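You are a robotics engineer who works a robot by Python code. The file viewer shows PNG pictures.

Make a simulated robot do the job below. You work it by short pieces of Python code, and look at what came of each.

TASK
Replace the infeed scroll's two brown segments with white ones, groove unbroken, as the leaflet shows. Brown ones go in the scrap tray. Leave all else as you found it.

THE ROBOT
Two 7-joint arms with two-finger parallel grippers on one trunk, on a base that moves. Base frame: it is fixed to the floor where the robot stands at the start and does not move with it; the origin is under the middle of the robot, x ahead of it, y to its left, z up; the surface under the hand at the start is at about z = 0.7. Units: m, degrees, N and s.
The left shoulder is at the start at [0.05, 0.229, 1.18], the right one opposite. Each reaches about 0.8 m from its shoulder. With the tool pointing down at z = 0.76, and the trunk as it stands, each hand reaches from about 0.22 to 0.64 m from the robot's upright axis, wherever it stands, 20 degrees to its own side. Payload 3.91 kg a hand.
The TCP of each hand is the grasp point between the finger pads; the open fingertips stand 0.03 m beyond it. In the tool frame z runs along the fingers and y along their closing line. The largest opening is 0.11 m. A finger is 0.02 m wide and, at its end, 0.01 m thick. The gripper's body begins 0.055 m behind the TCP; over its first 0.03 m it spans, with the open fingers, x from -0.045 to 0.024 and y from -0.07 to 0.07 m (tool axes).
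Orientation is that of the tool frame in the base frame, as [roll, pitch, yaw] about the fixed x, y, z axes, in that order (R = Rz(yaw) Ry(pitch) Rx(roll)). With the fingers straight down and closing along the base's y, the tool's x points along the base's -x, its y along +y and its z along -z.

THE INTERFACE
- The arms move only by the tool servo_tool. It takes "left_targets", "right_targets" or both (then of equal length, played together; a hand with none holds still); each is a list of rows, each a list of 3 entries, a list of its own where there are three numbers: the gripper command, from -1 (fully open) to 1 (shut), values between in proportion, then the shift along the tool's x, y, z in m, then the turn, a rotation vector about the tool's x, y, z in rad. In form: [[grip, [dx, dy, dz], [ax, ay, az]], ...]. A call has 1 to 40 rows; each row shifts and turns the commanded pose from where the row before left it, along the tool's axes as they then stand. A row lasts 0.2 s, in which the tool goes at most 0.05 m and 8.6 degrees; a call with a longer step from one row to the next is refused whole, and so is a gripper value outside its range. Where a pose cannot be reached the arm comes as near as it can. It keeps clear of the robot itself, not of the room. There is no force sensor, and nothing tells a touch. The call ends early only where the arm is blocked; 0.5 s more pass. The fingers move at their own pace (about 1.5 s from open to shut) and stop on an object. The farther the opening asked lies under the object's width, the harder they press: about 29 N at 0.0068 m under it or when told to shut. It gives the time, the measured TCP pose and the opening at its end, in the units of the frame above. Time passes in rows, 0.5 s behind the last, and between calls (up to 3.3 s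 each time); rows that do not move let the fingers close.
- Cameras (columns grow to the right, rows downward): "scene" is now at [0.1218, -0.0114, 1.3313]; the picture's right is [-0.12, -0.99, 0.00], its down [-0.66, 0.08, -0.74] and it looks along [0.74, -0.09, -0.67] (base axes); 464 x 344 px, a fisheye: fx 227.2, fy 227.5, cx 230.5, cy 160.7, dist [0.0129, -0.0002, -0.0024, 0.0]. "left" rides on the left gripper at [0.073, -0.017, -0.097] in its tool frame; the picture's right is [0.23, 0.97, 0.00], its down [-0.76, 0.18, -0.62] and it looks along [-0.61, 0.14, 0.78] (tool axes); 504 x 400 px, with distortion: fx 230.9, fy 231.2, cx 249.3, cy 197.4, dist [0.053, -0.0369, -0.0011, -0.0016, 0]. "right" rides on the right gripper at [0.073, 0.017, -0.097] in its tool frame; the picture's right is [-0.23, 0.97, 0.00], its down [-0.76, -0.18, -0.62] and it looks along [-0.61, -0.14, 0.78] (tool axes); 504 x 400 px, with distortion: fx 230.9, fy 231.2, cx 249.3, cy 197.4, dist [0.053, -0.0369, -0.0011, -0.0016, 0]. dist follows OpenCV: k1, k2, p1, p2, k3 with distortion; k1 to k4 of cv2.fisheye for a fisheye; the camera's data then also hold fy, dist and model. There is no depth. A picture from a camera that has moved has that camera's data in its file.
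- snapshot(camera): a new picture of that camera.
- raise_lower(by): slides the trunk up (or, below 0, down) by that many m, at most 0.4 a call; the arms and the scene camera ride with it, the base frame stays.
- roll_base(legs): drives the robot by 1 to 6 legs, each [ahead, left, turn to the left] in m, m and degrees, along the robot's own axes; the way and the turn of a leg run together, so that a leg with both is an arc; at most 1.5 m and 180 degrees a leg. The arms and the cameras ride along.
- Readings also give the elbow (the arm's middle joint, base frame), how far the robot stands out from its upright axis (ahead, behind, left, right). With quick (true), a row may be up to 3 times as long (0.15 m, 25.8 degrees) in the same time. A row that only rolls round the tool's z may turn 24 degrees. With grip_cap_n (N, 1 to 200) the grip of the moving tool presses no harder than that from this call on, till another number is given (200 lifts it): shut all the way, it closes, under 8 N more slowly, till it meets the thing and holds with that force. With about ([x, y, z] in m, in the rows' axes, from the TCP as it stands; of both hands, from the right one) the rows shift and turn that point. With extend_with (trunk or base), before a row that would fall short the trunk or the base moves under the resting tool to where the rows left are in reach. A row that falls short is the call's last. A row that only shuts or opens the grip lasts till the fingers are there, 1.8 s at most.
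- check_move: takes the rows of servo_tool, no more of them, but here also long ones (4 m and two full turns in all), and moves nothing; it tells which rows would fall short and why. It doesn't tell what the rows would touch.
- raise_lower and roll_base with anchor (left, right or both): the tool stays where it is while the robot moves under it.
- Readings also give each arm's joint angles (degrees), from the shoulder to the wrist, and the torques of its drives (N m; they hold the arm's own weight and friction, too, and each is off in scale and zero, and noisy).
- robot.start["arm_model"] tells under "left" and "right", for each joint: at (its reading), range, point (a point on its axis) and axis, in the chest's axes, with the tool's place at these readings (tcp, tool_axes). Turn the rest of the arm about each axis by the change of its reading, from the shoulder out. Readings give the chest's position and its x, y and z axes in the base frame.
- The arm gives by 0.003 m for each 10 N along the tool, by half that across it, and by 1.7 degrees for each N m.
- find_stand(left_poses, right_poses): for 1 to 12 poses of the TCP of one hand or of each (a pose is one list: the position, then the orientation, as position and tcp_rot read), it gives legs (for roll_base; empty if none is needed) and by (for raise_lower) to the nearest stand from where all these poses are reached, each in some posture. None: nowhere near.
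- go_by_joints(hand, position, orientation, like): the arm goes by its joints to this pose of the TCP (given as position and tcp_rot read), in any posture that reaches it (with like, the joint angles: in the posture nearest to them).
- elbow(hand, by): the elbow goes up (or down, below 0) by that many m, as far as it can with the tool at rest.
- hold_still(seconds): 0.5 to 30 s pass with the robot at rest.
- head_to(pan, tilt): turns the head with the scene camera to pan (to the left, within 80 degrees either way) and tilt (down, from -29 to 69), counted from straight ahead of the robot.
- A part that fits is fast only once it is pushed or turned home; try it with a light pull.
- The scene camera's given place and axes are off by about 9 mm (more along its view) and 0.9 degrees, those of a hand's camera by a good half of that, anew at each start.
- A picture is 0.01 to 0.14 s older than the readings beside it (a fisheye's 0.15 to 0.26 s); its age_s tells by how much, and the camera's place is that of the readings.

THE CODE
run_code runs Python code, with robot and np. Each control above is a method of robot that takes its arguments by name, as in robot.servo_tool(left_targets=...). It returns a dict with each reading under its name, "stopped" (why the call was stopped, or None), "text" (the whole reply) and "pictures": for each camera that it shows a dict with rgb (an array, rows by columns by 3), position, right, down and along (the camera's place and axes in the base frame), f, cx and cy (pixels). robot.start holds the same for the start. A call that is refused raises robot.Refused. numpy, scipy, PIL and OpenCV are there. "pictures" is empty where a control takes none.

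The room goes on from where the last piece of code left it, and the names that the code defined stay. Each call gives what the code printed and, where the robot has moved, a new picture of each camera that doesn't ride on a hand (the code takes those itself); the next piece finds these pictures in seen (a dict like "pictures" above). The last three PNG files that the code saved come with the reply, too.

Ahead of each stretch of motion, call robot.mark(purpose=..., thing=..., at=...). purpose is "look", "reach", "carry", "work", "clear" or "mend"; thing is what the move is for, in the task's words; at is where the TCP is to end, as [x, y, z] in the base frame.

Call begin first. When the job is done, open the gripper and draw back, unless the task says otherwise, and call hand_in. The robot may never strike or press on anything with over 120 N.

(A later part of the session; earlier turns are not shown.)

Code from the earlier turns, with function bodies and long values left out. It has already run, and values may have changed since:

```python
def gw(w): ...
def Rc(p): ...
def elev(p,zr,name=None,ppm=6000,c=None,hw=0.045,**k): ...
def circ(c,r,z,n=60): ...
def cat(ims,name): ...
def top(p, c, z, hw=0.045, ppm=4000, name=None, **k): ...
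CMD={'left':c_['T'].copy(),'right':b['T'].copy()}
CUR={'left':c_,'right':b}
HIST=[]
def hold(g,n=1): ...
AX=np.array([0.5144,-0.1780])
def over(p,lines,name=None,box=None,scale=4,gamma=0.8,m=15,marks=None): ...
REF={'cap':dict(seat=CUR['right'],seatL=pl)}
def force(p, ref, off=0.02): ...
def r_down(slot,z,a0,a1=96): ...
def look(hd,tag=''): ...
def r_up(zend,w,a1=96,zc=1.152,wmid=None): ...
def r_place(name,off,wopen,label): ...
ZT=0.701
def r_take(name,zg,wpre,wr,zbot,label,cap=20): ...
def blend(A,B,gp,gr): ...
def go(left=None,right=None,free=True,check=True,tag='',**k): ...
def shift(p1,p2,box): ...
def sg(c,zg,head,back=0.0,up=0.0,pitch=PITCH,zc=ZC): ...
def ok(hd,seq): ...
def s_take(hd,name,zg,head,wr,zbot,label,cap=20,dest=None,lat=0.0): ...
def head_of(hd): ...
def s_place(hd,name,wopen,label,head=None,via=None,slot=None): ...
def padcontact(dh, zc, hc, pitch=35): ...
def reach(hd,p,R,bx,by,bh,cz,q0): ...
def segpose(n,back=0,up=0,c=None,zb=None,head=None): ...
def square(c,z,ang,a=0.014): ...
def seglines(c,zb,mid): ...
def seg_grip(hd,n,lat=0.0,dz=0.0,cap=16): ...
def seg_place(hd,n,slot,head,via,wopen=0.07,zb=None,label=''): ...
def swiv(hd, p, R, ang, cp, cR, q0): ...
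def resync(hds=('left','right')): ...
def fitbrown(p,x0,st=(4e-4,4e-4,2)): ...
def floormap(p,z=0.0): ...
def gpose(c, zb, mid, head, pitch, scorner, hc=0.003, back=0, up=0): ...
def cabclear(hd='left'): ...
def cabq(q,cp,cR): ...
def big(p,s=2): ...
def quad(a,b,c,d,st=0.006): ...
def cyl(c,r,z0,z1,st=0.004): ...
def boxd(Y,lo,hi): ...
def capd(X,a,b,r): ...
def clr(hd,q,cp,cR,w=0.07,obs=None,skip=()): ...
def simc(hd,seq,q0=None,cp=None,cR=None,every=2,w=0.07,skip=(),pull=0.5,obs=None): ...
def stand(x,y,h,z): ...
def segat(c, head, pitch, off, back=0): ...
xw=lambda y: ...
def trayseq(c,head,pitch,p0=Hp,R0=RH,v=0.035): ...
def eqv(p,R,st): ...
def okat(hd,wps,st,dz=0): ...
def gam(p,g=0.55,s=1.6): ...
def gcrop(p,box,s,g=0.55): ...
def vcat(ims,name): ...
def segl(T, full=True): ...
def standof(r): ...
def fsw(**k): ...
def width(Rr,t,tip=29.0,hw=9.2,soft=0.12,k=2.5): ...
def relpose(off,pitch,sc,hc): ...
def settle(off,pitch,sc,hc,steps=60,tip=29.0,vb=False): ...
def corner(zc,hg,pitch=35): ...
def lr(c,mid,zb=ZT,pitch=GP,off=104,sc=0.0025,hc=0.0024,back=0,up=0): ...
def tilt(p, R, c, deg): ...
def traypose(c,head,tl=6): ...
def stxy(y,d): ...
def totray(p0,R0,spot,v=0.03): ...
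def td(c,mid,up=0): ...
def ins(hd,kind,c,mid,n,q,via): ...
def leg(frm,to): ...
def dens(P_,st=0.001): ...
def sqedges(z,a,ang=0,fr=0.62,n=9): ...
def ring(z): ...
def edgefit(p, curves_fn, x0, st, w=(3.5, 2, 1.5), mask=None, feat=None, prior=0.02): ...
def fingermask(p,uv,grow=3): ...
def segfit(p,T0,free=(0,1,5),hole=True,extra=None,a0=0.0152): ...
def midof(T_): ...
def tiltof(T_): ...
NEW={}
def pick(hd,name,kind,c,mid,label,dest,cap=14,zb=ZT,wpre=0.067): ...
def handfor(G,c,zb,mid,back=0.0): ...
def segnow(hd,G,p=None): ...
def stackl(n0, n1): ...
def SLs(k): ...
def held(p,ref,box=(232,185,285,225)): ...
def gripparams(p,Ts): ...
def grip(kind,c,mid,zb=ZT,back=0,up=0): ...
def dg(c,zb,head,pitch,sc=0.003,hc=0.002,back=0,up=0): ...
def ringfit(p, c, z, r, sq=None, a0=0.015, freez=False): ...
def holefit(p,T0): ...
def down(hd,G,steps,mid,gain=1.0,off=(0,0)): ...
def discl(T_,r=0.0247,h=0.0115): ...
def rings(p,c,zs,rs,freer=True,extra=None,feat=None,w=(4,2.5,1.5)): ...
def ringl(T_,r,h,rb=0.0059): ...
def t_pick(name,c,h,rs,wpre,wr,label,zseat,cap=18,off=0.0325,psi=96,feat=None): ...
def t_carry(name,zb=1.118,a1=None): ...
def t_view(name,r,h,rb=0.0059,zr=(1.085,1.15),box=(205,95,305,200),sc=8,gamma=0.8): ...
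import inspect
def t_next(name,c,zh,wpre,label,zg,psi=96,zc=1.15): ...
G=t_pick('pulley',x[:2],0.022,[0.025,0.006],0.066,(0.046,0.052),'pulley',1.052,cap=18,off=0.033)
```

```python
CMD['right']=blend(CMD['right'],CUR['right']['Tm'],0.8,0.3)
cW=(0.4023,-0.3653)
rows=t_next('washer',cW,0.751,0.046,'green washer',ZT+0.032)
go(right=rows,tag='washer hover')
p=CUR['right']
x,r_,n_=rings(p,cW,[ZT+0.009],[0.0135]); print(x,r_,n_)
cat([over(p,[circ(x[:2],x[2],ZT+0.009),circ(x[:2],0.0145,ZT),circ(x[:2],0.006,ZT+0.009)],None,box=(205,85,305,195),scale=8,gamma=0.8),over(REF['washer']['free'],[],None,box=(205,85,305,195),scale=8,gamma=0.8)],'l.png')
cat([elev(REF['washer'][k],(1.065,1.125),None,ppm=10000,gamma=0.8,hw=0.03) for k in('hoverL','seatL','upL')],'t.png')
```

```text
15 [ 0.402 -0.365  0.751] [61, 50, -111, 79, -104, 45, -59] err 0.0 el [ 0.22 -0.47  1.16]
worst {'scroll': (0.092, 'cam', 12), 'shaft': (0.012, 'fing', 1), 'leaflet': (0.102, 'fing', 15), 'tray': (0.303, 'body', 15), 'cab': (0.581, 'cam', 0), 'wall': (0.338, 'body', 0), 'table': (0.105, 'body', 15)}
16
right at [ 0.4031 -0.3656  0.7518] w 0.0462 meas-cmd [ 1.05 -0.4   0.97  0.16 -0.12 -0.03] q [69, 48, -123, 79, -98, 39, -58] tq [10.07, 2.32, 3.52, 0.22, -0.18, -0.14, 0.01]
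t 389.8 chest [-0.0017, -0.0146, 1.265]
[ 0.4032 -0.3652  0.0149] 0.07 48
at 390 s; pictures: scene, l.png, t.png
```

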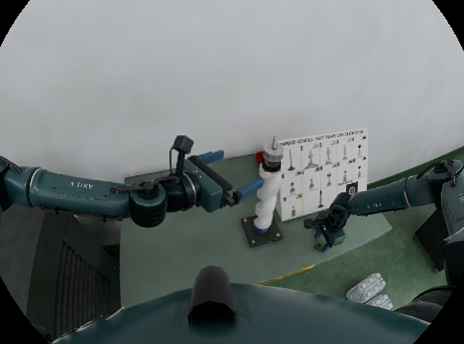

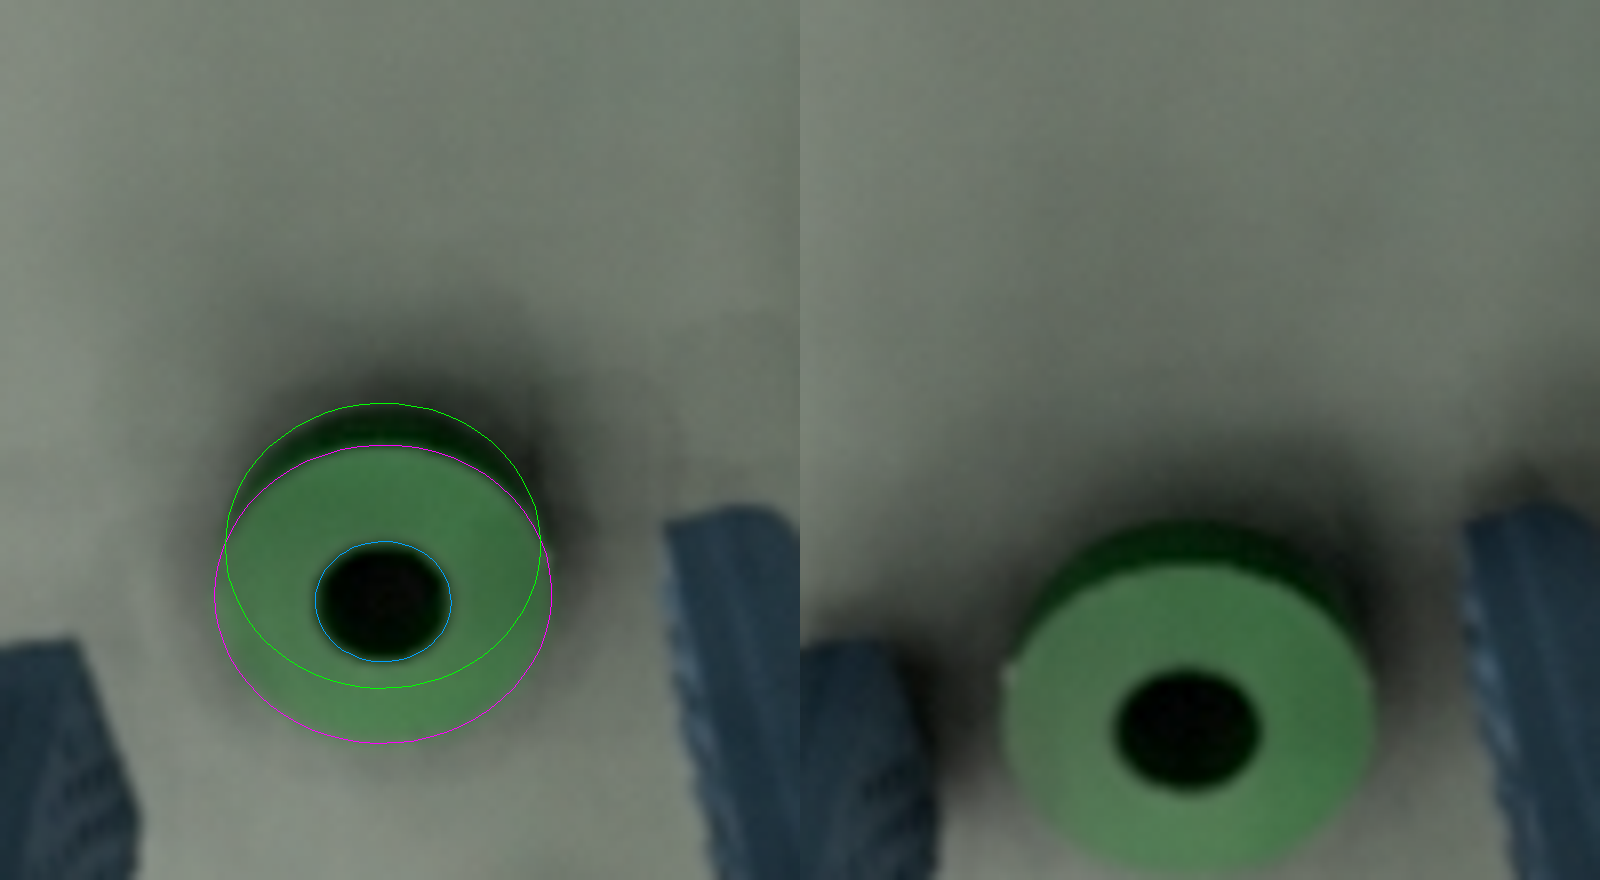

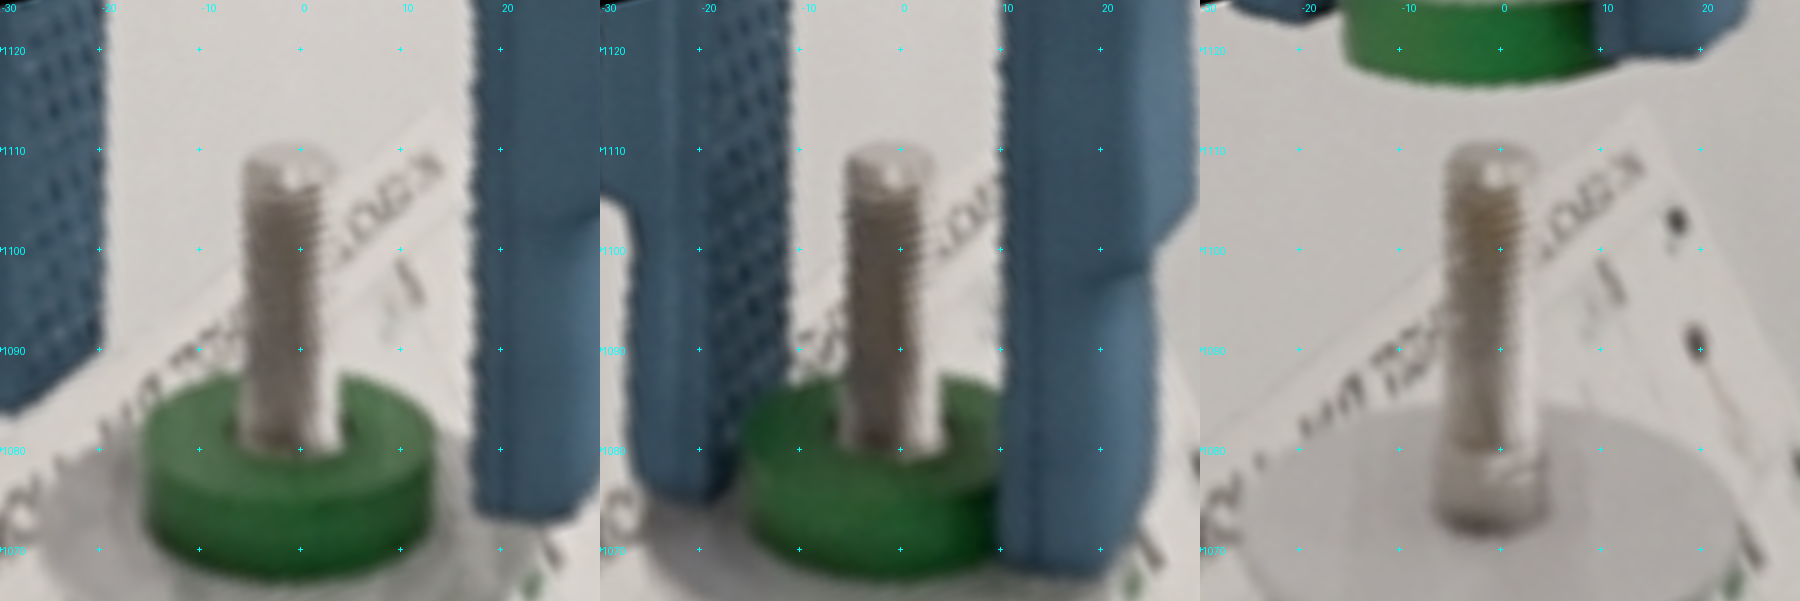

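```python
G=t_pick('washer',x[:2],0.0085,[0.0148,0.0058],0.046,(0.026,0.031),'green washer',1.074,cap=14,off=0.032)
p=CUR['right']; T_=p['T']@G
cat([over(p,ringl(T_,0.0148,0.0085,0.0058),None,box=(205,95,305,205),scale=8,gamma=0.8),over(REF['washer']['low'],[],None,box=(205,95,305,205),scale=8,gamma=0.8)],'t.png')
assert abs(G[0,3])<0.002 and abs(G[1,3])<0.002 and G[2,3]<0.0345
T_=t_carry('washer',zb=1.118)
t_view('washer',0.0148,0.0085)
p=CUR['right']; x,r_,n_=rings(p,T_[:2,3],[ (p['T']@G)[2,3]+0.0085]*2,[0.0148,0.0058]); print(x,r_,n_,(p['T']@G)[:3,3])
```

```text
right at [ 0.4032 -0.3652  0.733 ] w 0.0273 meas-cmd [-0.66  1.19 -2.27  0.22 -0.13 -0.01] q [65, 46, -123, 75, -98, 38, -59] tq [10.09, 2.72, 3.45, 0.33, -0.13, -0.03, 0.0]
t 391.9 chest [-0.0017, -0.0146, 1.265]
in grip [ 0.4029 -0.3643  0.0148  0.0059] 0.07 91
in hand [-0.4  0.2 29.7]
15 [ 0.514 -0.178  1.148] [104, 32, -98, 84, -78, 91, -46] err 0.0 el [ 0.31 -0.4   1.33]
worst {'scroll': (0.088, 'cam', 3), 'shaft': (0.01, 'fing', 15), 'leaflet': (0.111, 'fing', 0), 'tray': (0.303, 'body', 0), 'cab': (0.599, 'cam', 15), 'wall': (0.342, 'body', 15), 'table': (0.105, 'body', 0)}
right at [ 0.515  -0.1765  1.1486] w 0.0273 meas-cmd [ 1.15  1.64  1.09 -0.01  0.03 -0.04] q [109, 31, -106, 84, -73, 86, -47] tq [13.13, -0.56, 6.13, -1.74, -0.15, -0.13, -0.01]
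t 395.5 chest [-0.0016, -0.0147, 1.2651]
segment at [ 0.5154 -0.1765  1.119 ] off axis mm [1.  1.5] mid -0.0 tilt [0. 0.]
[ 0.5155 -0.1762  0.0146  0.0061] 0.13 77 [ 0.5155 -0.1764  1.1191]
at 395 s; pictures: scene, t.png, l.png
```

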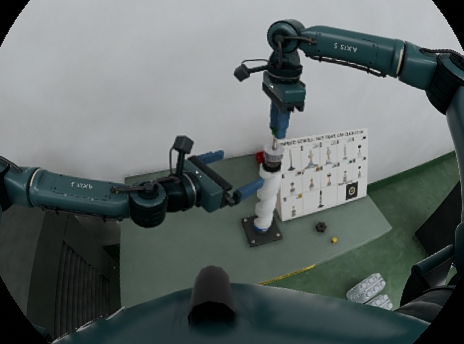

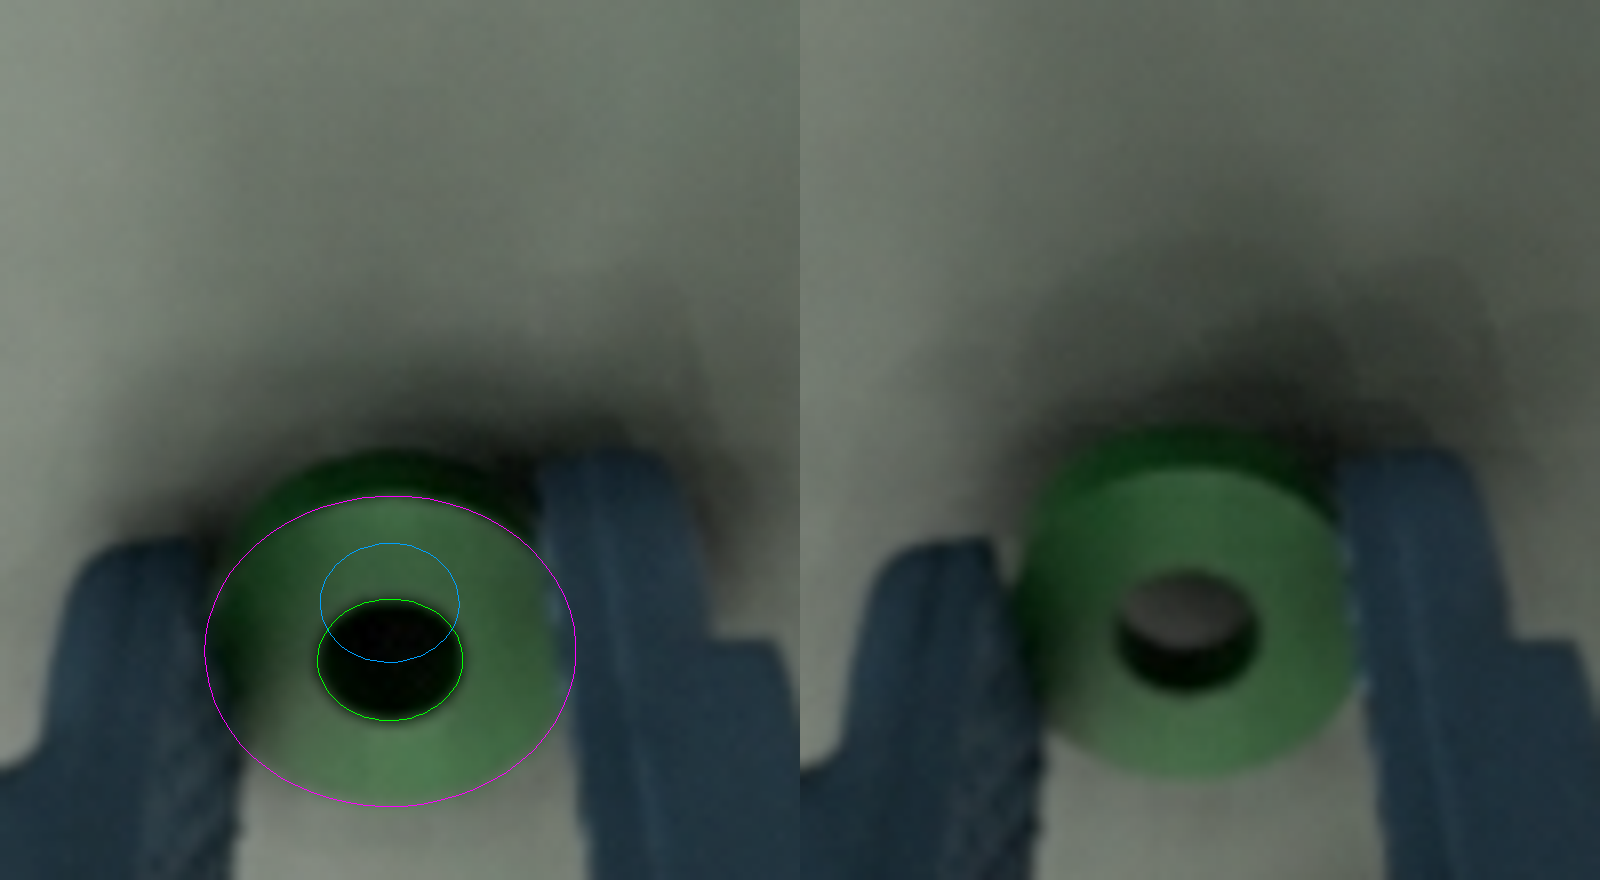

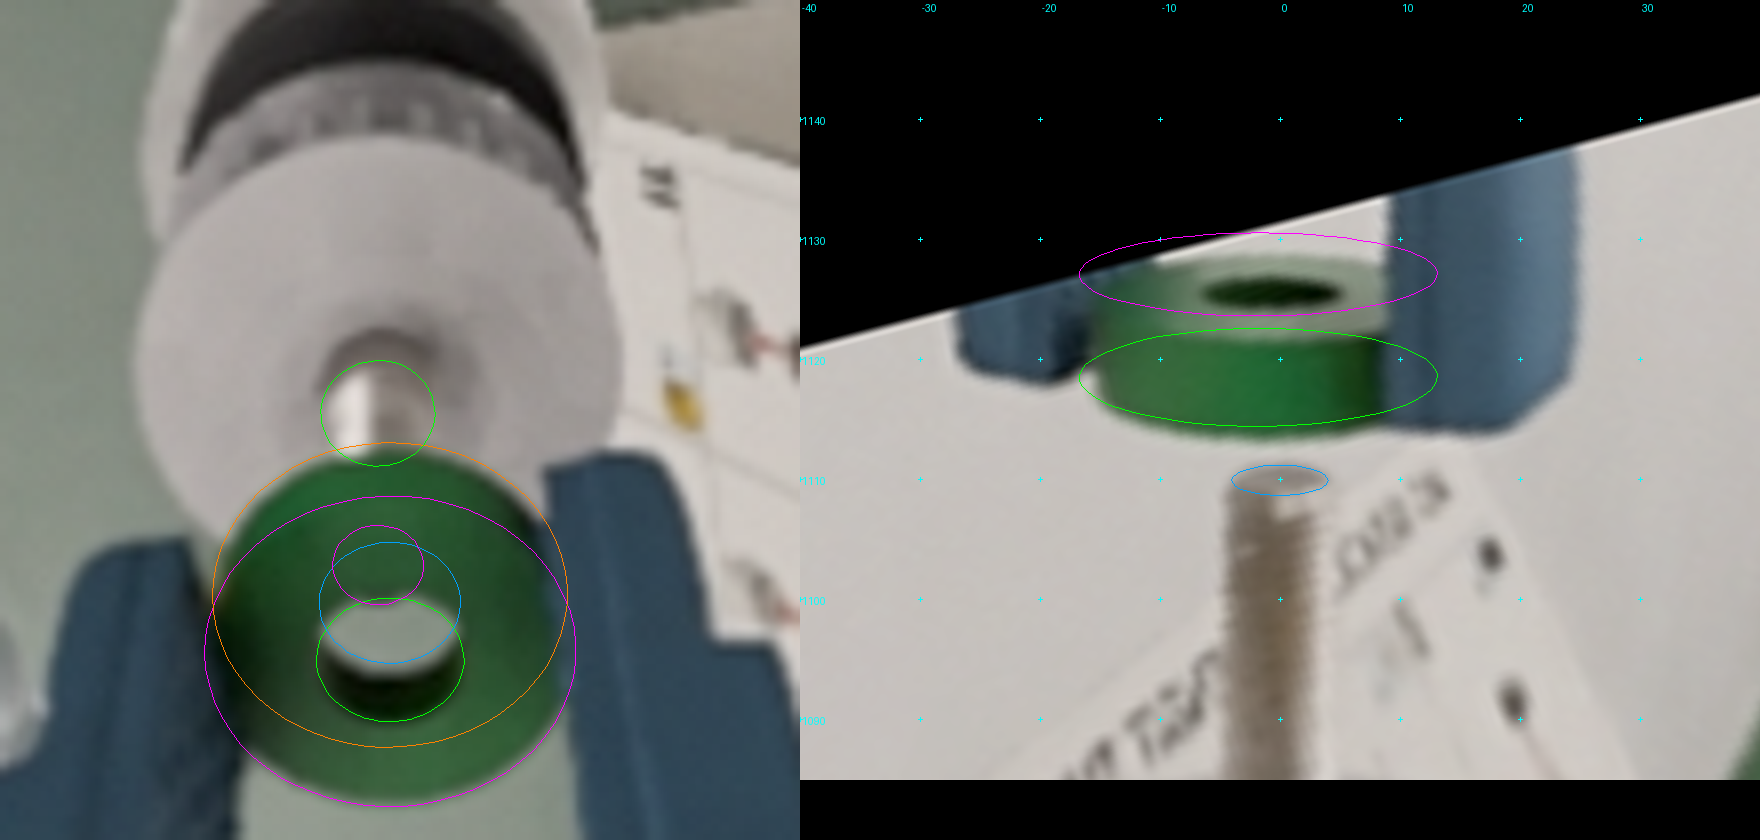

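```python
p=CUR['right']
def pulfit(p,z=1.074,vmax=150,umin=0,umax=999):
    x,r_,n_=rings(p,AX,[z],[0.0249],extra=lambda uv:(uv[:,1]<vmax)&(uv[:,0]>umin)&(uv[:,0]<umax)); return x,r_,n_
for z in(1.073,1.074,1.075): print(z,pulfit(p,z))
for k in ('seat',):
    pp=NEW['pulley'][k]; print(k,rings(pp,AX,[1.074],[0.0249]),pp['T'][:3,3])
for k in ('hover','seat'):
    pp=REF['pulley'][k]; print(k,rings(pp,AX,[1.074],[0.0249]),pp['T'][:3,3])
x=pulfit(p)[0]
cat([over(p,[circ(x[:2],x[2],1.074),circ(x[:2],0.0057,1.074),circ(x[:2],0.004,1.110)],None,box=(205,95,305,205),scale=8,gamma=0.8)],'t.png')
```

```text
1.073 (array([ 0.5144, -0.1787,  0.0252]), 0.11, 33)
1.074 (array([ 0.5145, -0.1782,  0.025 ]), 0.1, 34)
1.075 (array([ 0.5146, -0.1777,  0.0249]), 0.04, 33)
seat (array([ 0.5139, -0.1792,  0.0251]), 0.11, 51) [ 0.5143 -0.1758  1.0865]
hover (array([ 0.5142, -0.179 ,  0.025 ]), 0.12, 53) [ 0.5146 -0.1789  1.1123]
seat (array([ 0.5146, -0.1792,  0.0251]), 0.08, 36) [ 0.5146 -0.1781  1.0851]
at 395 s; pictures: t.png
```

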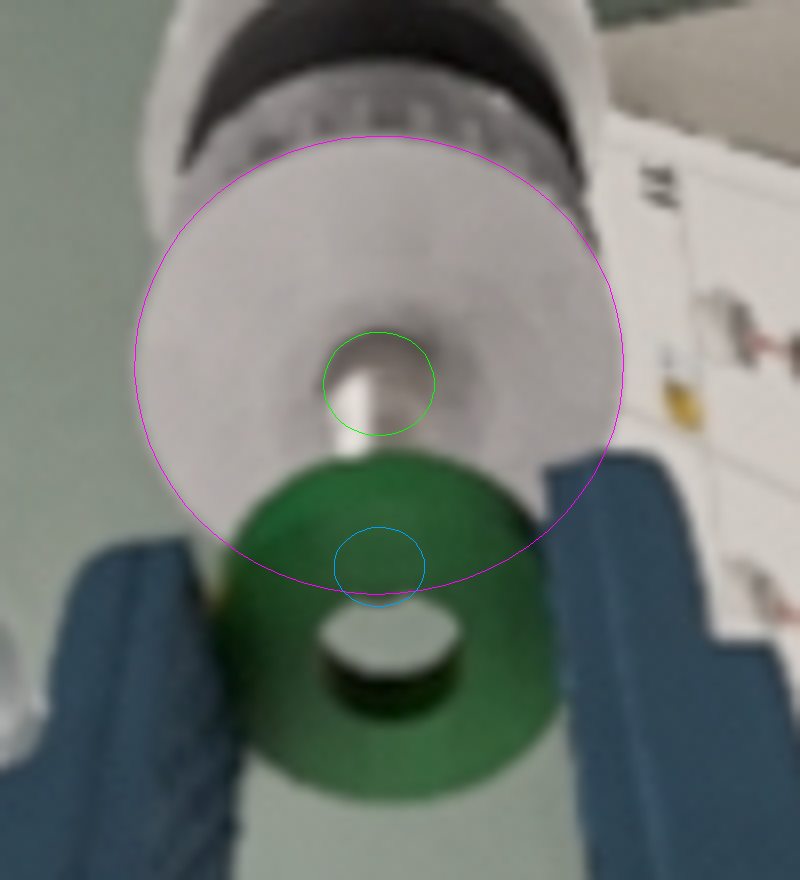

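```python
T_=p['T']@G; T_[:3,3]+=[0,-0.0007,-0.0011]; G=NEW['washer']['G']=np.linalg.inv(p['T'])@T_; print(G[:3,3])
go(right=down('right',G,[0.003,0.004,0.004,0.006,0.008,0.007],None,1.0,(0.0,0.0004)),tag='washer thread',free=False)
look('left'); segnow('right',G); print(force(CUR['right'],HIST[-2]))
t_view('washer',0.0148,0.0085,zr=(1.06,1.125))
```

```text
[-0.0011  0.0001  0.0308]
segment at [ 0.5154 -0.1772  1.1179] off axis mm [1.  0.8] mid -0.0 tilt [0. 0.]
right at [ 0.514  -0.1769  1.1166] w 0.0273 meas-cmd [ 1.31 -1.3  -1.29  0.01 -0.03  0.01] q [106, 32, -107, 85, -76, 83, -46] tq [13.54, -0.49, 5.83, -1.46, -0.14, 0.06, 0.03]
t 397.1 chest [-0.0017, -0.0146, 1.2651]
segment at [ 0.515  -0.1786  1.085 ] off axis mm [ 0.6 -0.6] mid -0.0 tilt [-0. -0.]
[-0.7 -0.6  0.5]
at 397 s; pictures: scene, l.png
```

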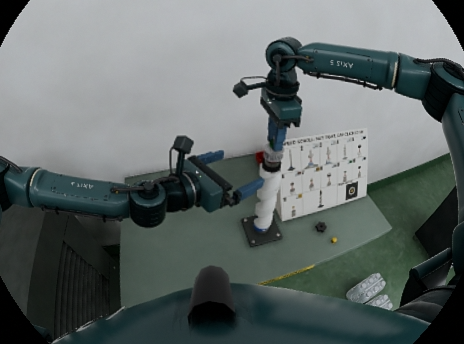

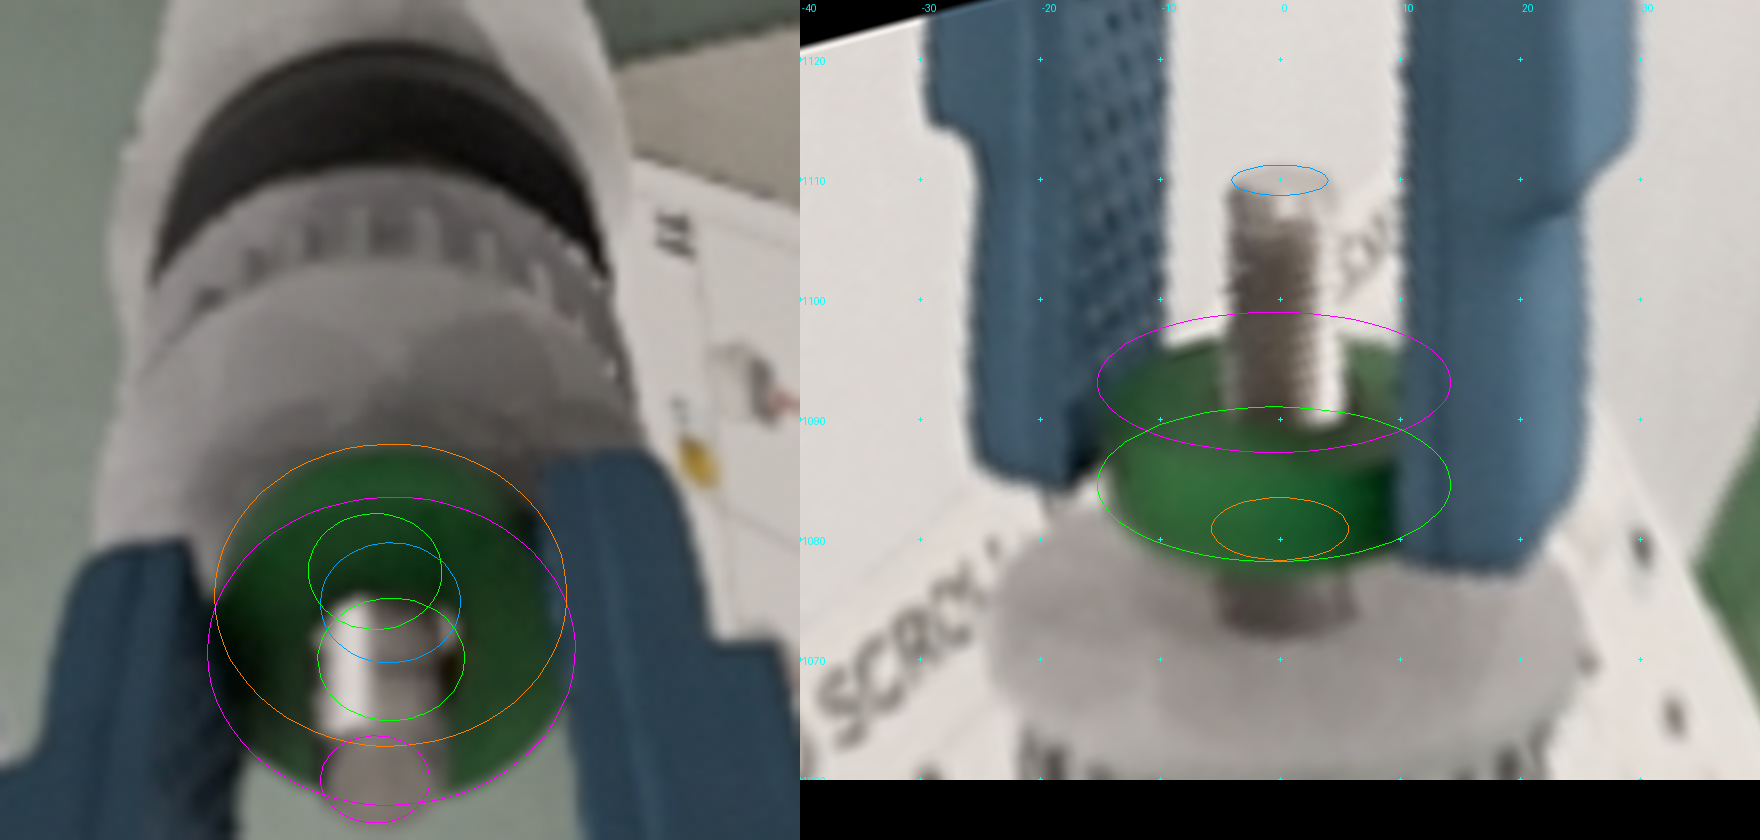

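```python
go(right=down('right',G,[0.0015,0.003,0.003,0.0027],None,1.0,(0.0,0.0002)),tag='washer low',free=False)
look('left'); segnow('right',G); print(force(CUR['right'],HIST[-3]))
t_view('washer',0.0148,0.0085,zr=(1.06,1.125))
```

```text
segment at [ 0.515  -0.1786  1.085 ] off axis mm [ 0.6 -0.6] mid -0.0 tilt [-0. -0.]
right at [ 0.5133 -0.1761  1.1064] w 0.0273 meas-cmd [ 1.02 -0.92 -0.33  0.02 -0.14 -0.  ] q [107, 31, -109, 86, -75, 81, -46] tq [12.8, -1.41, 5.44, -1.82, -0.02, 0.07, -0.02]
t 398.2 chest [-0.0009, -0.0156, 1.2618]
segment at [ 0.5142 -0.1776  1.0753] off axis mm [-0.2  0.4] mid -0.0 tilt [-0. -0.]
[-1.1 -0.3 -0.6]
at 398 s; pictures: scene, l.png
```

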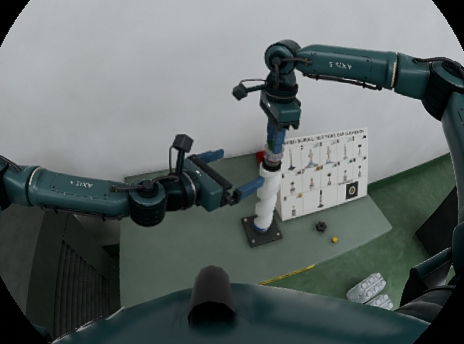

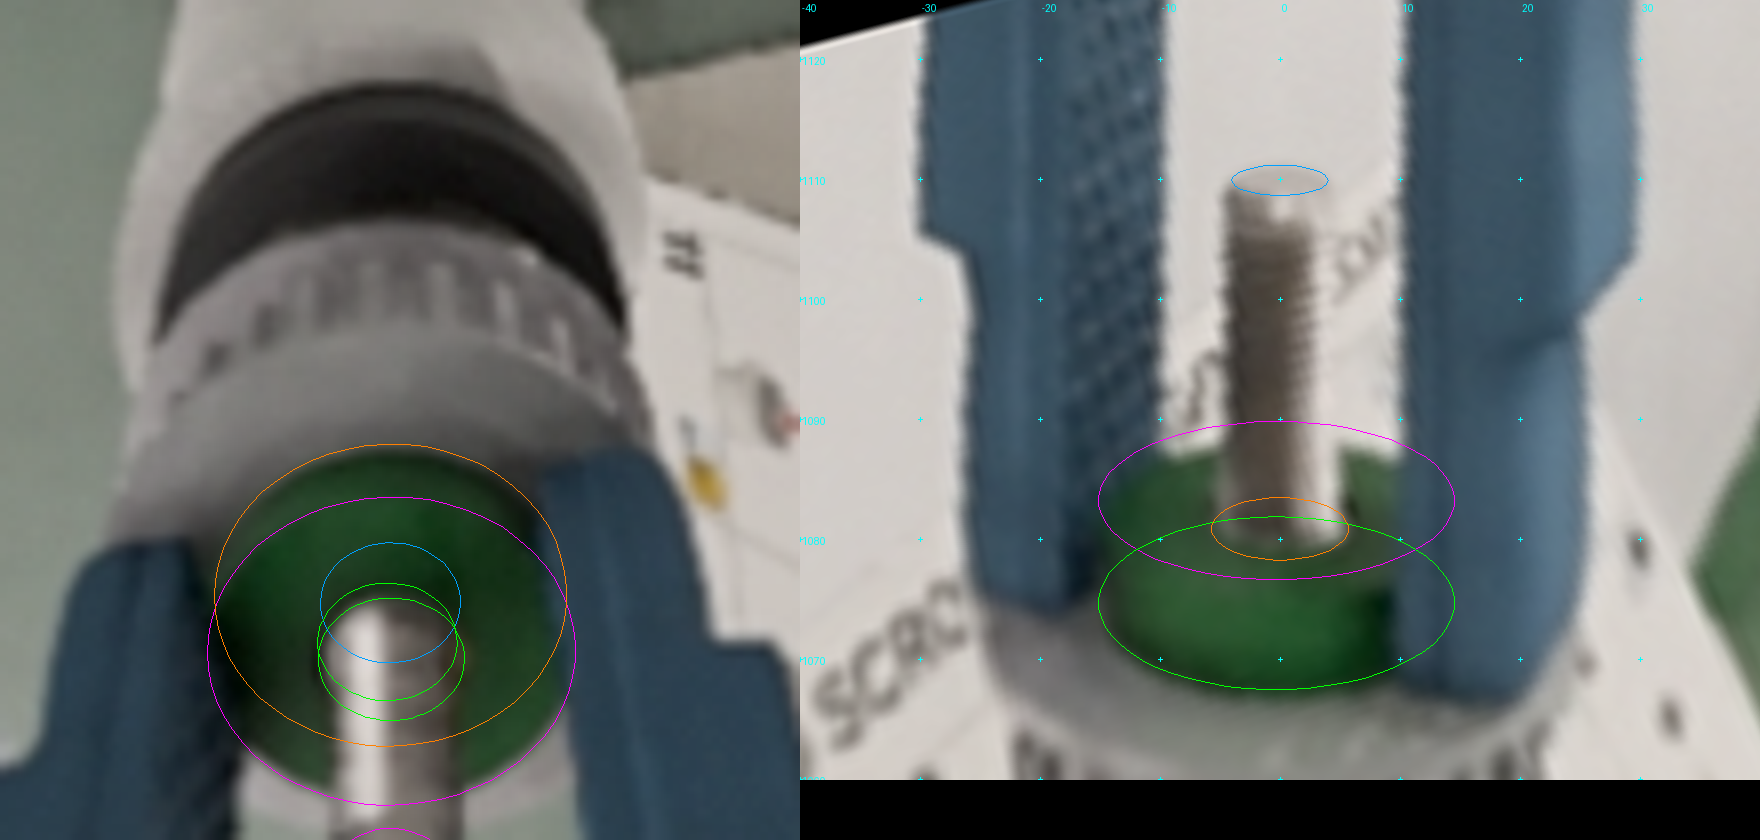

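```python
print({k:(type(v).__name__) for k,v in REF['nut'].items()}); print({k:(type(v).__name__) for k,v in REF['cap'].items()})
for i,h_ in enumerate(HIST):
    if i<75: print(i,h_.get('cam'),h_.get('tag'),np.round(h_['T'][:3,3],4),'psi %.0f'%np.degrees(np.arctan2(h_['T'][1,0],h_['T'][0,0])),h_['w'],h_['q'].round().astype(int).tolist(),h_['tq'][-1])
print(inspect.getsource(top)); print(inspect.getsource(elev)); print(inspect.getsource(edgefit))
```

```text
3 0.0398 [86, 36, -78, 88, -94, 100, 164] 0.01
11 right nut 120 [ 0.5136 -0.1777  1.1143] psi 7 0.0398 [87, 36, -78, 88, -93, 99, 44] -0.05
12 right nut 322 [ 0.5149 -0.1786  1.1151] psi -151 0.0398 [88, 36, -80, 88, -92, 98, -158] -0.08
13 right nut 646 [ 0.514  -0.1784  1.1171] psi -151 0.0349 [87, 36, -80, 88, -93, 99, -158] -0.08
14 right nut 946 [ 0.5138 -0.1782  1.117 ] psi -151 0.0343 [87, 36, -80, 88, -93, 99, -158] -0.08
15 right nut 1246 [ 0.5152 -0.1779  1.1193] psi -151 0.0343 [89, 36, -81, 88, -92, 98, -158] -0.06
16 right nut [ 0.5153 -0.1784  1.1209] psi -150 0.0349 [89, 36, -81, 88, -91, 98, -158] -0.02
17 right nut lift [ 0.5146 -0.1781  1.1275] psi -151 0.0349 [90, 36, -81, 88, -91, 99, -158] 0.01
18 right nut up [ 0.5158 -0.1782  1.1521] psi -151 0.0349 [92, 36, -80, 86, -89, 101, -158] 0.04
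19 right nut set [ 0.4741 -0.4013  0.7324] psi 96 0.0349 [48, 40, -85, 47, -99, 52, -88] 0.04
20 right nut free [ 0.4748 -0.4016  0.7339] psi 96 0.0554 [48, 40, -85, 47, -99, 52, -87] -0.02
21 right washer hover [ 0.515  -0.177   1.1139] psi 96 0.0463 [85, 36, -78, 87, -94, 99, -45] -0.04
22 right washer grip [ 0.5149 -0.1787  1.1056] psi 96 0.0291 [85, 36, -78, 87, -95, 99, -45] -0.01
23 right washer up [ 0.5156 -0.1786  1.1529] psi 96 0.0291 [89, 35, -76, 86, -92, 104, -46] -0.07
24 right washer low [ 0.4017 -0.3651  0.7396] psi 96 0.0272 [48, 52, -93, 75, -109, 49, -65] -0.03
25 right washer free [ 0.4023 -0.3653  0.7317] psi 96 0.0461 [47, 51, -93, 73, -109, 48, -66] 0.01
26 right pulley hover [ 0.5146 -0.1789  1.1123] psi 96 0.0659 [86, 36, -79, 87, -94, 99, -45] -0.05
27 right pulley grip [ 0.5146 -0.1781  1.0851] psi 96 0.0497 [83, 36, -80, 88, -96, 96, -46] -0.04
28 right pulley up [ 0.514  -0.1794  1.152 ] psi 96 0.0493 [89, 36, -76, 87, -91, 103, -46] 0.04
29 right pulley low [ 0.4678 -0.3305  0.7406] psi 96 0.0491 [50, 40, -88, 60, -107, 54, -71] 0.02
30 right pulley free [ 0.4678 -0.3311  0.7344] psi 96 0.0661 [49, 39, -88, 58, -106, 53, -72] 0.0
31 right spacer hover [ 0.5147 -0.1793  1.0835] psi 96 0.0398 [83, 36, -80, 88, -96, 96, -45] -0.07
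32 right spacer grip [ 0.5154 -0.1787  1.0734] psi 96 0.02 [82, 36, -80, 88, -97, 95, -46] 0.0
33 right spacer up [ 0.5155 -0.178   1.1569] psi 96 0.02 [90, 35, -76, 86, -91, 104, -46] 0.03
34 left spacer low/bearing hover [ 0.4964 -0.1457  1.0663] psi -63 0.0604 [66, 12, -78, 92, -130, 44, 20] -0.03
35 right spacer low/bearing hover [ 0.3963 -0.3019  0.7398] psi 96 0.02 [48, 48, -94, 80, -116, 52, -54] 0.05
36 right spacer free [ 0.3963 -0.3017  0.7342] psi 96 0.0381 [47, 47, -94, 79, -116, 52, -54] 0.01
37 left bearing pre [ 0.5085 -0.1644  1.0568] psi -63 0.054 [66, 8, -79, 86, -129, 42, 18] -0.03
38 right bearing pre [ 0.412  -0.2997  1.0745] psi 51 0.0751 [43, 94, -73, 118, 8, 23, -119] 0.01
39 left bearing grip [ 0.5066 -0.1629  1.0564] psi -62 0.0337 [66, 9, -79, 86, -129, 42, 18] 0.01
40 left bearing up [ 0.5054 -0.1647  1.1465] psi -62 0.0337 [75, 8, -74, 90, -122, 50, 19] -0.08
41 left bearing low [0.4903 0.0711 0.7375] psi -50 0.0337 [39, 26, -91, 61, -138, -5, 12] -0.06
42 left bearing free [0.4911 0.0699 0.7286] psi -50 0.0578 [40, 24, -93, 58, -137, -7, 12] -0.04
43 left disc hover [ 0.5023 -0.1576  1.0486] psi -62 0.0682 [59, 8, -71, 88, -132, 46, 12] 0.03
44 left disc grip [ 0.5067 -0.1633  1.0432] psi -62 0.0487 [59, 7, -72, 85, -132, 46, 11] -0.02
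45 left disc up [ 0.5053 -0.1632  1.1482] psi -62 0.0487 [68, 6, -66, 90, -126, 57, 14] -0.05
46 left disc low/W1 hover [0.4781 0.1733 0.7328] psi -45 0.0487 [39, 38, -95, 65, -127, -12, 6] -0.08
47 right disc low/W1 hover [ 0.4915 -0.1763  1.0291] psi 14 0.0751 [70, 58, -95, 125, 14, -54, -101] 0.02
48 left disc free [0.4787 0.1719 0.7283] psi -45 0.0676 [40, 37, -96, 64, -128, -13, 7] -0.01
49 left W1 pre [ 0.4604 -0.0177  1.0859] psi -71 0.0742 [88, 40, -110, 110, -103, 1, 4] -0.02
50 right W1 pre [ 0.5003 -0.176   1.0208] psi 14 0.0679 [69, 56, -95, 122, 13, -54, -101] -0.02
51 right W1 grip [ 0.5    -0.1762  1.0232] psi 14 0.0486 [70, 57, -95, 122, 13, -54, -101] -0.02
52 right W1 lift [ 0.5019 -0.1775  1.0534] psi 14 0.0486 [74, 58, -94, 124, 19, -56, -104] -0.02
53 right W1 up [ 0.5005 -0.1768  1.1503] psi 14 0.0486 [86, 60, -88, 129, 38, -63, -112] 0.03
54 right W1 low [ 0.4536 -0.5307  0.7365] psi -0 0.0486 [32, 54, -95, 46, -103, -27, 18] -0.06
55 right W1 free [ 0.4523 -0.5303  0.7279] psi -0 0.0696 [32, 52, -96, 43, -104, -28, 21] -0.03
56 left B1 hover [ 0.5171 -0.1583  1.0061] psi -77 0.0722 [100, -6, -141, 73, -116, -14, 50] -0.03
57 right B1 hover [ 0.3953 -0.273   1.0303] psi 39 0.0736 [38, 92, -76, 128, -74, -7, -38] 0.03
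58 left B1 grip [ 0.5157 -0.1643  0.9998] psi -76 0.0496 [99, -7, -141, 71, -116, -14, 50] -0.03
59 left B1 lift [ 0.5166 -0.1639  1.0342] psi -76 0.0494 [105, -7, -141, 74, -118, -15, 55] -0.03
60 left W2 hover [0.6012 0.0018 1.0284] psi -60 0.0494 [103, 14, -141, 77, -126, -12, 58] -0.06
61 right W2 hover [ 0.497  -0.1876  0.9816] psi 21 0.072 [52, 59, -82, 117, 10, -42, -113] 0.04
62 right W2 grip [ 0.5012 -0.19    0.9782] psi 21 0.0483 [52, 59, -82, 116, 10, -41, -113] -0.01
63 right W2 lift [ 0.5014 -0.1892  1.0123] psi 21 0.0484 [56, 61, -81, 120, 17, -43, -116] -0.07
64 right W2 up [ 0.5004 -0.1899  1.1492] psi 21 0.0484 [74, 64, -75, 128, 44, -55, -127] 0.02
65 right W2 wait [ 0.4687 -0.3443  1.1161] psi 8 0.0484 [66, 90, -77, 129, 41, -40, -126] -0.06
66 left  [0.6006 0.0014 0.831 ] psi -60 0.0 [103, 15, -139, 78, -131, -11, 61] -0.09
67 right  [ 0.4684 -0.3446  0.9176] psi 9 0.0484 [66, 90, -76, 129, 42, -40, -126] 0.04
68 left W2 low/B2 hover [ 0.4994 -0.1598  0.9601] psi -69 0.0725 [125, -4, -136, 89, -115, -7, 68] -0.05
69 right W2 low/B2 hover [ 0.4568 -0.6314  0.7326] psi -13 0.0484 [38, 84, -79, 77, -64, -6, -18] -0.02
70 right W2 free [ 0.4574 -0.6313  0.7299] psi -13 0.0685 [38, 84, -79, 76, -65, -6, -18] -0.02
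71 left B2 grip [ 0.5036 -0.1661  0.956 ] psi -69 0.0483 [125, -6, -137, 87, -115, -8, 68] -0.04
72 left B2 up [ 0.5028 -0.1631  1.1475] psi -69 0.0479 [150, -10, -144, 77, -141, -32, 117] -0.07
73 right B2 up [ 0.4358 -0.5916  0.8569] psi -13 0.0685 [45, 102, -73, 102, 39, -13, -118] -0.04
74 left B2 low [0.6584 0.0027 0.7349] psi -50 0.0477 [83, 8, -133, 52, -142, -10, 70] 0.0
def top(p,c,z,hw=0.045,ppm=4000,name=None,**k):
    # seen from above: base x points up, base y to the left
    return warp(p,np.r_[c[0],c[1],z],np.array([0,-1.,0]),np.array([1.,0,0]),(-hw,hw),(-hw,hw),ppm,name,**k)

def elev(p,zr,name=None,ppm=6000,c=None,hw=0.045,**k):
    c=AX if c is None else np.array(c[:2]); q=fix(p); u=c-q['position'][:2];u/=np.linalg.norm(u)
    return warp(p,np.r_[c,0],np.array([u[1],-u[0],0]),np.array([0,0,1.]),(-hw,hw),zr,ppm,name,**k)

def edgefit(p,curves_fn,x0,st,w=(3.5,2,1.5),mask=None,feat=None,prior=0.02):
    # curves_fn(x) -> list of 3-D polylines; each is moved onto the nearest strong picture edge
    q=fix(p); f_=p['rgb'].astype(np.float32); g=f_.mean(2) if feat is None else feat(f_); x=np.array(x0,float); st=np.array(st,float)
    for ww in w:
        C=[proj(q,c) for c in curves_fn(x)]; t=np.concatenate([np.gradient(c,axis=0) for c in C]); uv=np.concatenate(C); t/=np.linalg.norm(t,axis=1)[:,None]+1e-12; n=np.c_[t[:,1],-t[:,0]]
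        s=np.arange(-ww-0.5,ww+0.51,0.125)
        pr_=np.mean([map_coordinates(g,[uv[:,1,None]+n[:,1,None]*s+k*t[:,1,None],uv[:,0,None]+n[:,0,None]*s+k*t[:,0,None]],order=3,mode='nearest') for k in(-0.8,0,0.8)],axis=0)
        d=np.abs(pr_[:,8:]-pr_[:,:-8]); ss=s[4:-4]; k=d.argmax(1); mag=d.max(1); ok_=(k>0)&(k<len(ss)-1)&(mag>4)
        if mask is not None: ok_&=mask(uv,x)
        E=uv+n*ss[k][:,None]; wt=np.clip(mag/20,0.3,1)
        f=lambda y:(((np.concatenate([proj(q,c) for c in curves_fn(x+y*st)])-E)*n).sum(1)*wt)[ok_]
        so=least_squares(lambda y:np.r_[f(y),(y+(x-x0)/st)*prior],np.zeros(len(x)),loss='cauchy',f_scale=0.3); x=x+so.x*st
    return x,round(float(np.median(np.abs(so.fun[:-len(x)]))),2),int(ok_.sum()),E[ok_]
at 398 s; pictures: none, as the robot has not moved
```

```python
print(list(REF['nut'].keys()),list(REF['cap'].keys()))
for i,h_ in enumerate(HIST[:12]): print(i,h_.get('cam'),h_.get('tag'),np.round(h_['T'][:3,3],4),'psi %.0f'%np.degrees(np.arctan2(h_['T'][1,0],h_['T'][0,0])),h_['w'],h_['q'].round().astype(int).tolist(),h_['tq'][-1])
cN=(0.474,-0.401)
ph=[h_ for h_ in HIST if h_.get('tag')=='pulley hover'][-1]; pw=[h_ for h_ in HIST if h_.get('tag')=='washer hover'][-1]
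cat([top(pp,cN,ZT+0.016,hw=0.03,ppm=9000,gamma=0.6) for pp in (HIST[20],ph,pw)],'t.png')
cat([over(HIST[i],[],None,box=(205,95,305,215),scale=6,gamma=0.6) for i in (18,19,20)],'l.png')
```

```text
['hover', 'hoverL', 'seat', 'seatL', 'loose', 'lift', 'up', 'upL', 'set', 'free'] ['seat', 'seatL', 'up', 'upL', 'set', 'free']
0 left  [ 0.4413 -0.0646  1.0852] psi -54 0.11 [44, 30, -68, 118, -164, 35, 38] 0.05
1 right  [ 0.4395 -0.2924  1.0196] psi 56 0.11 [-68, 102, 28, 106, 23, 29, -134] -0.01
2 right cap hover [ 0.5133 -0.1779  1.1648] psi 80 0.0452 [-65, 147, 68, 86, -69, 84, -32] 0.01
3 right cap grip [ 0.515  -0.1789  1.1338] psi 80 0.0167 [-67, 147, 65, 87, -70, 80, -32] -0.01
4 right cap up [ 0.5145 -0.1789  1.1638] psi 80 0.0167 [-64, 147, 66, 86, -68, 83, -33] 0.03
5 right  [ 0.411  -0.3499  1.1006] psi 85 0.0167 [-48, 114, 43, 110, -77, 78, -50] 0.02
6 right  [ 0.3916 -0.4307  0.901 ] psi 96 0.0167 [12, 61, -21, 97, -119, 86, -80] -0.02
7 right cap set [ 0.4094 -0.43    0.7363] psi 96 0.0167 [17, 43, -31, 65, -130, 68, -92] -0.05
8 right cap free [ 0.4099 -0.4303  0.7342] psi 96 0.0358 [17, 43, -32, 64, -130, 68, -93] -0.02
9 right nut hover [ 0.5152 -0.1777  1.1521] psi -110 0.0598 [88, 35, -74, 86, -93, 104, 161] -0.01
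10 right nut grip [ 0.5143 -0.1783  1.1151] psi -113 0.0398 [86, 36, -78, 88, -94, 100, 164] 0.01
11 right nut 120 [ 0.5136 -0.1777  1.1143] psi 7 0.0398 [87, 36, -78, 88, -93, 99, 44] -0.05
at 398 s; pictures: t.png, l.png
```

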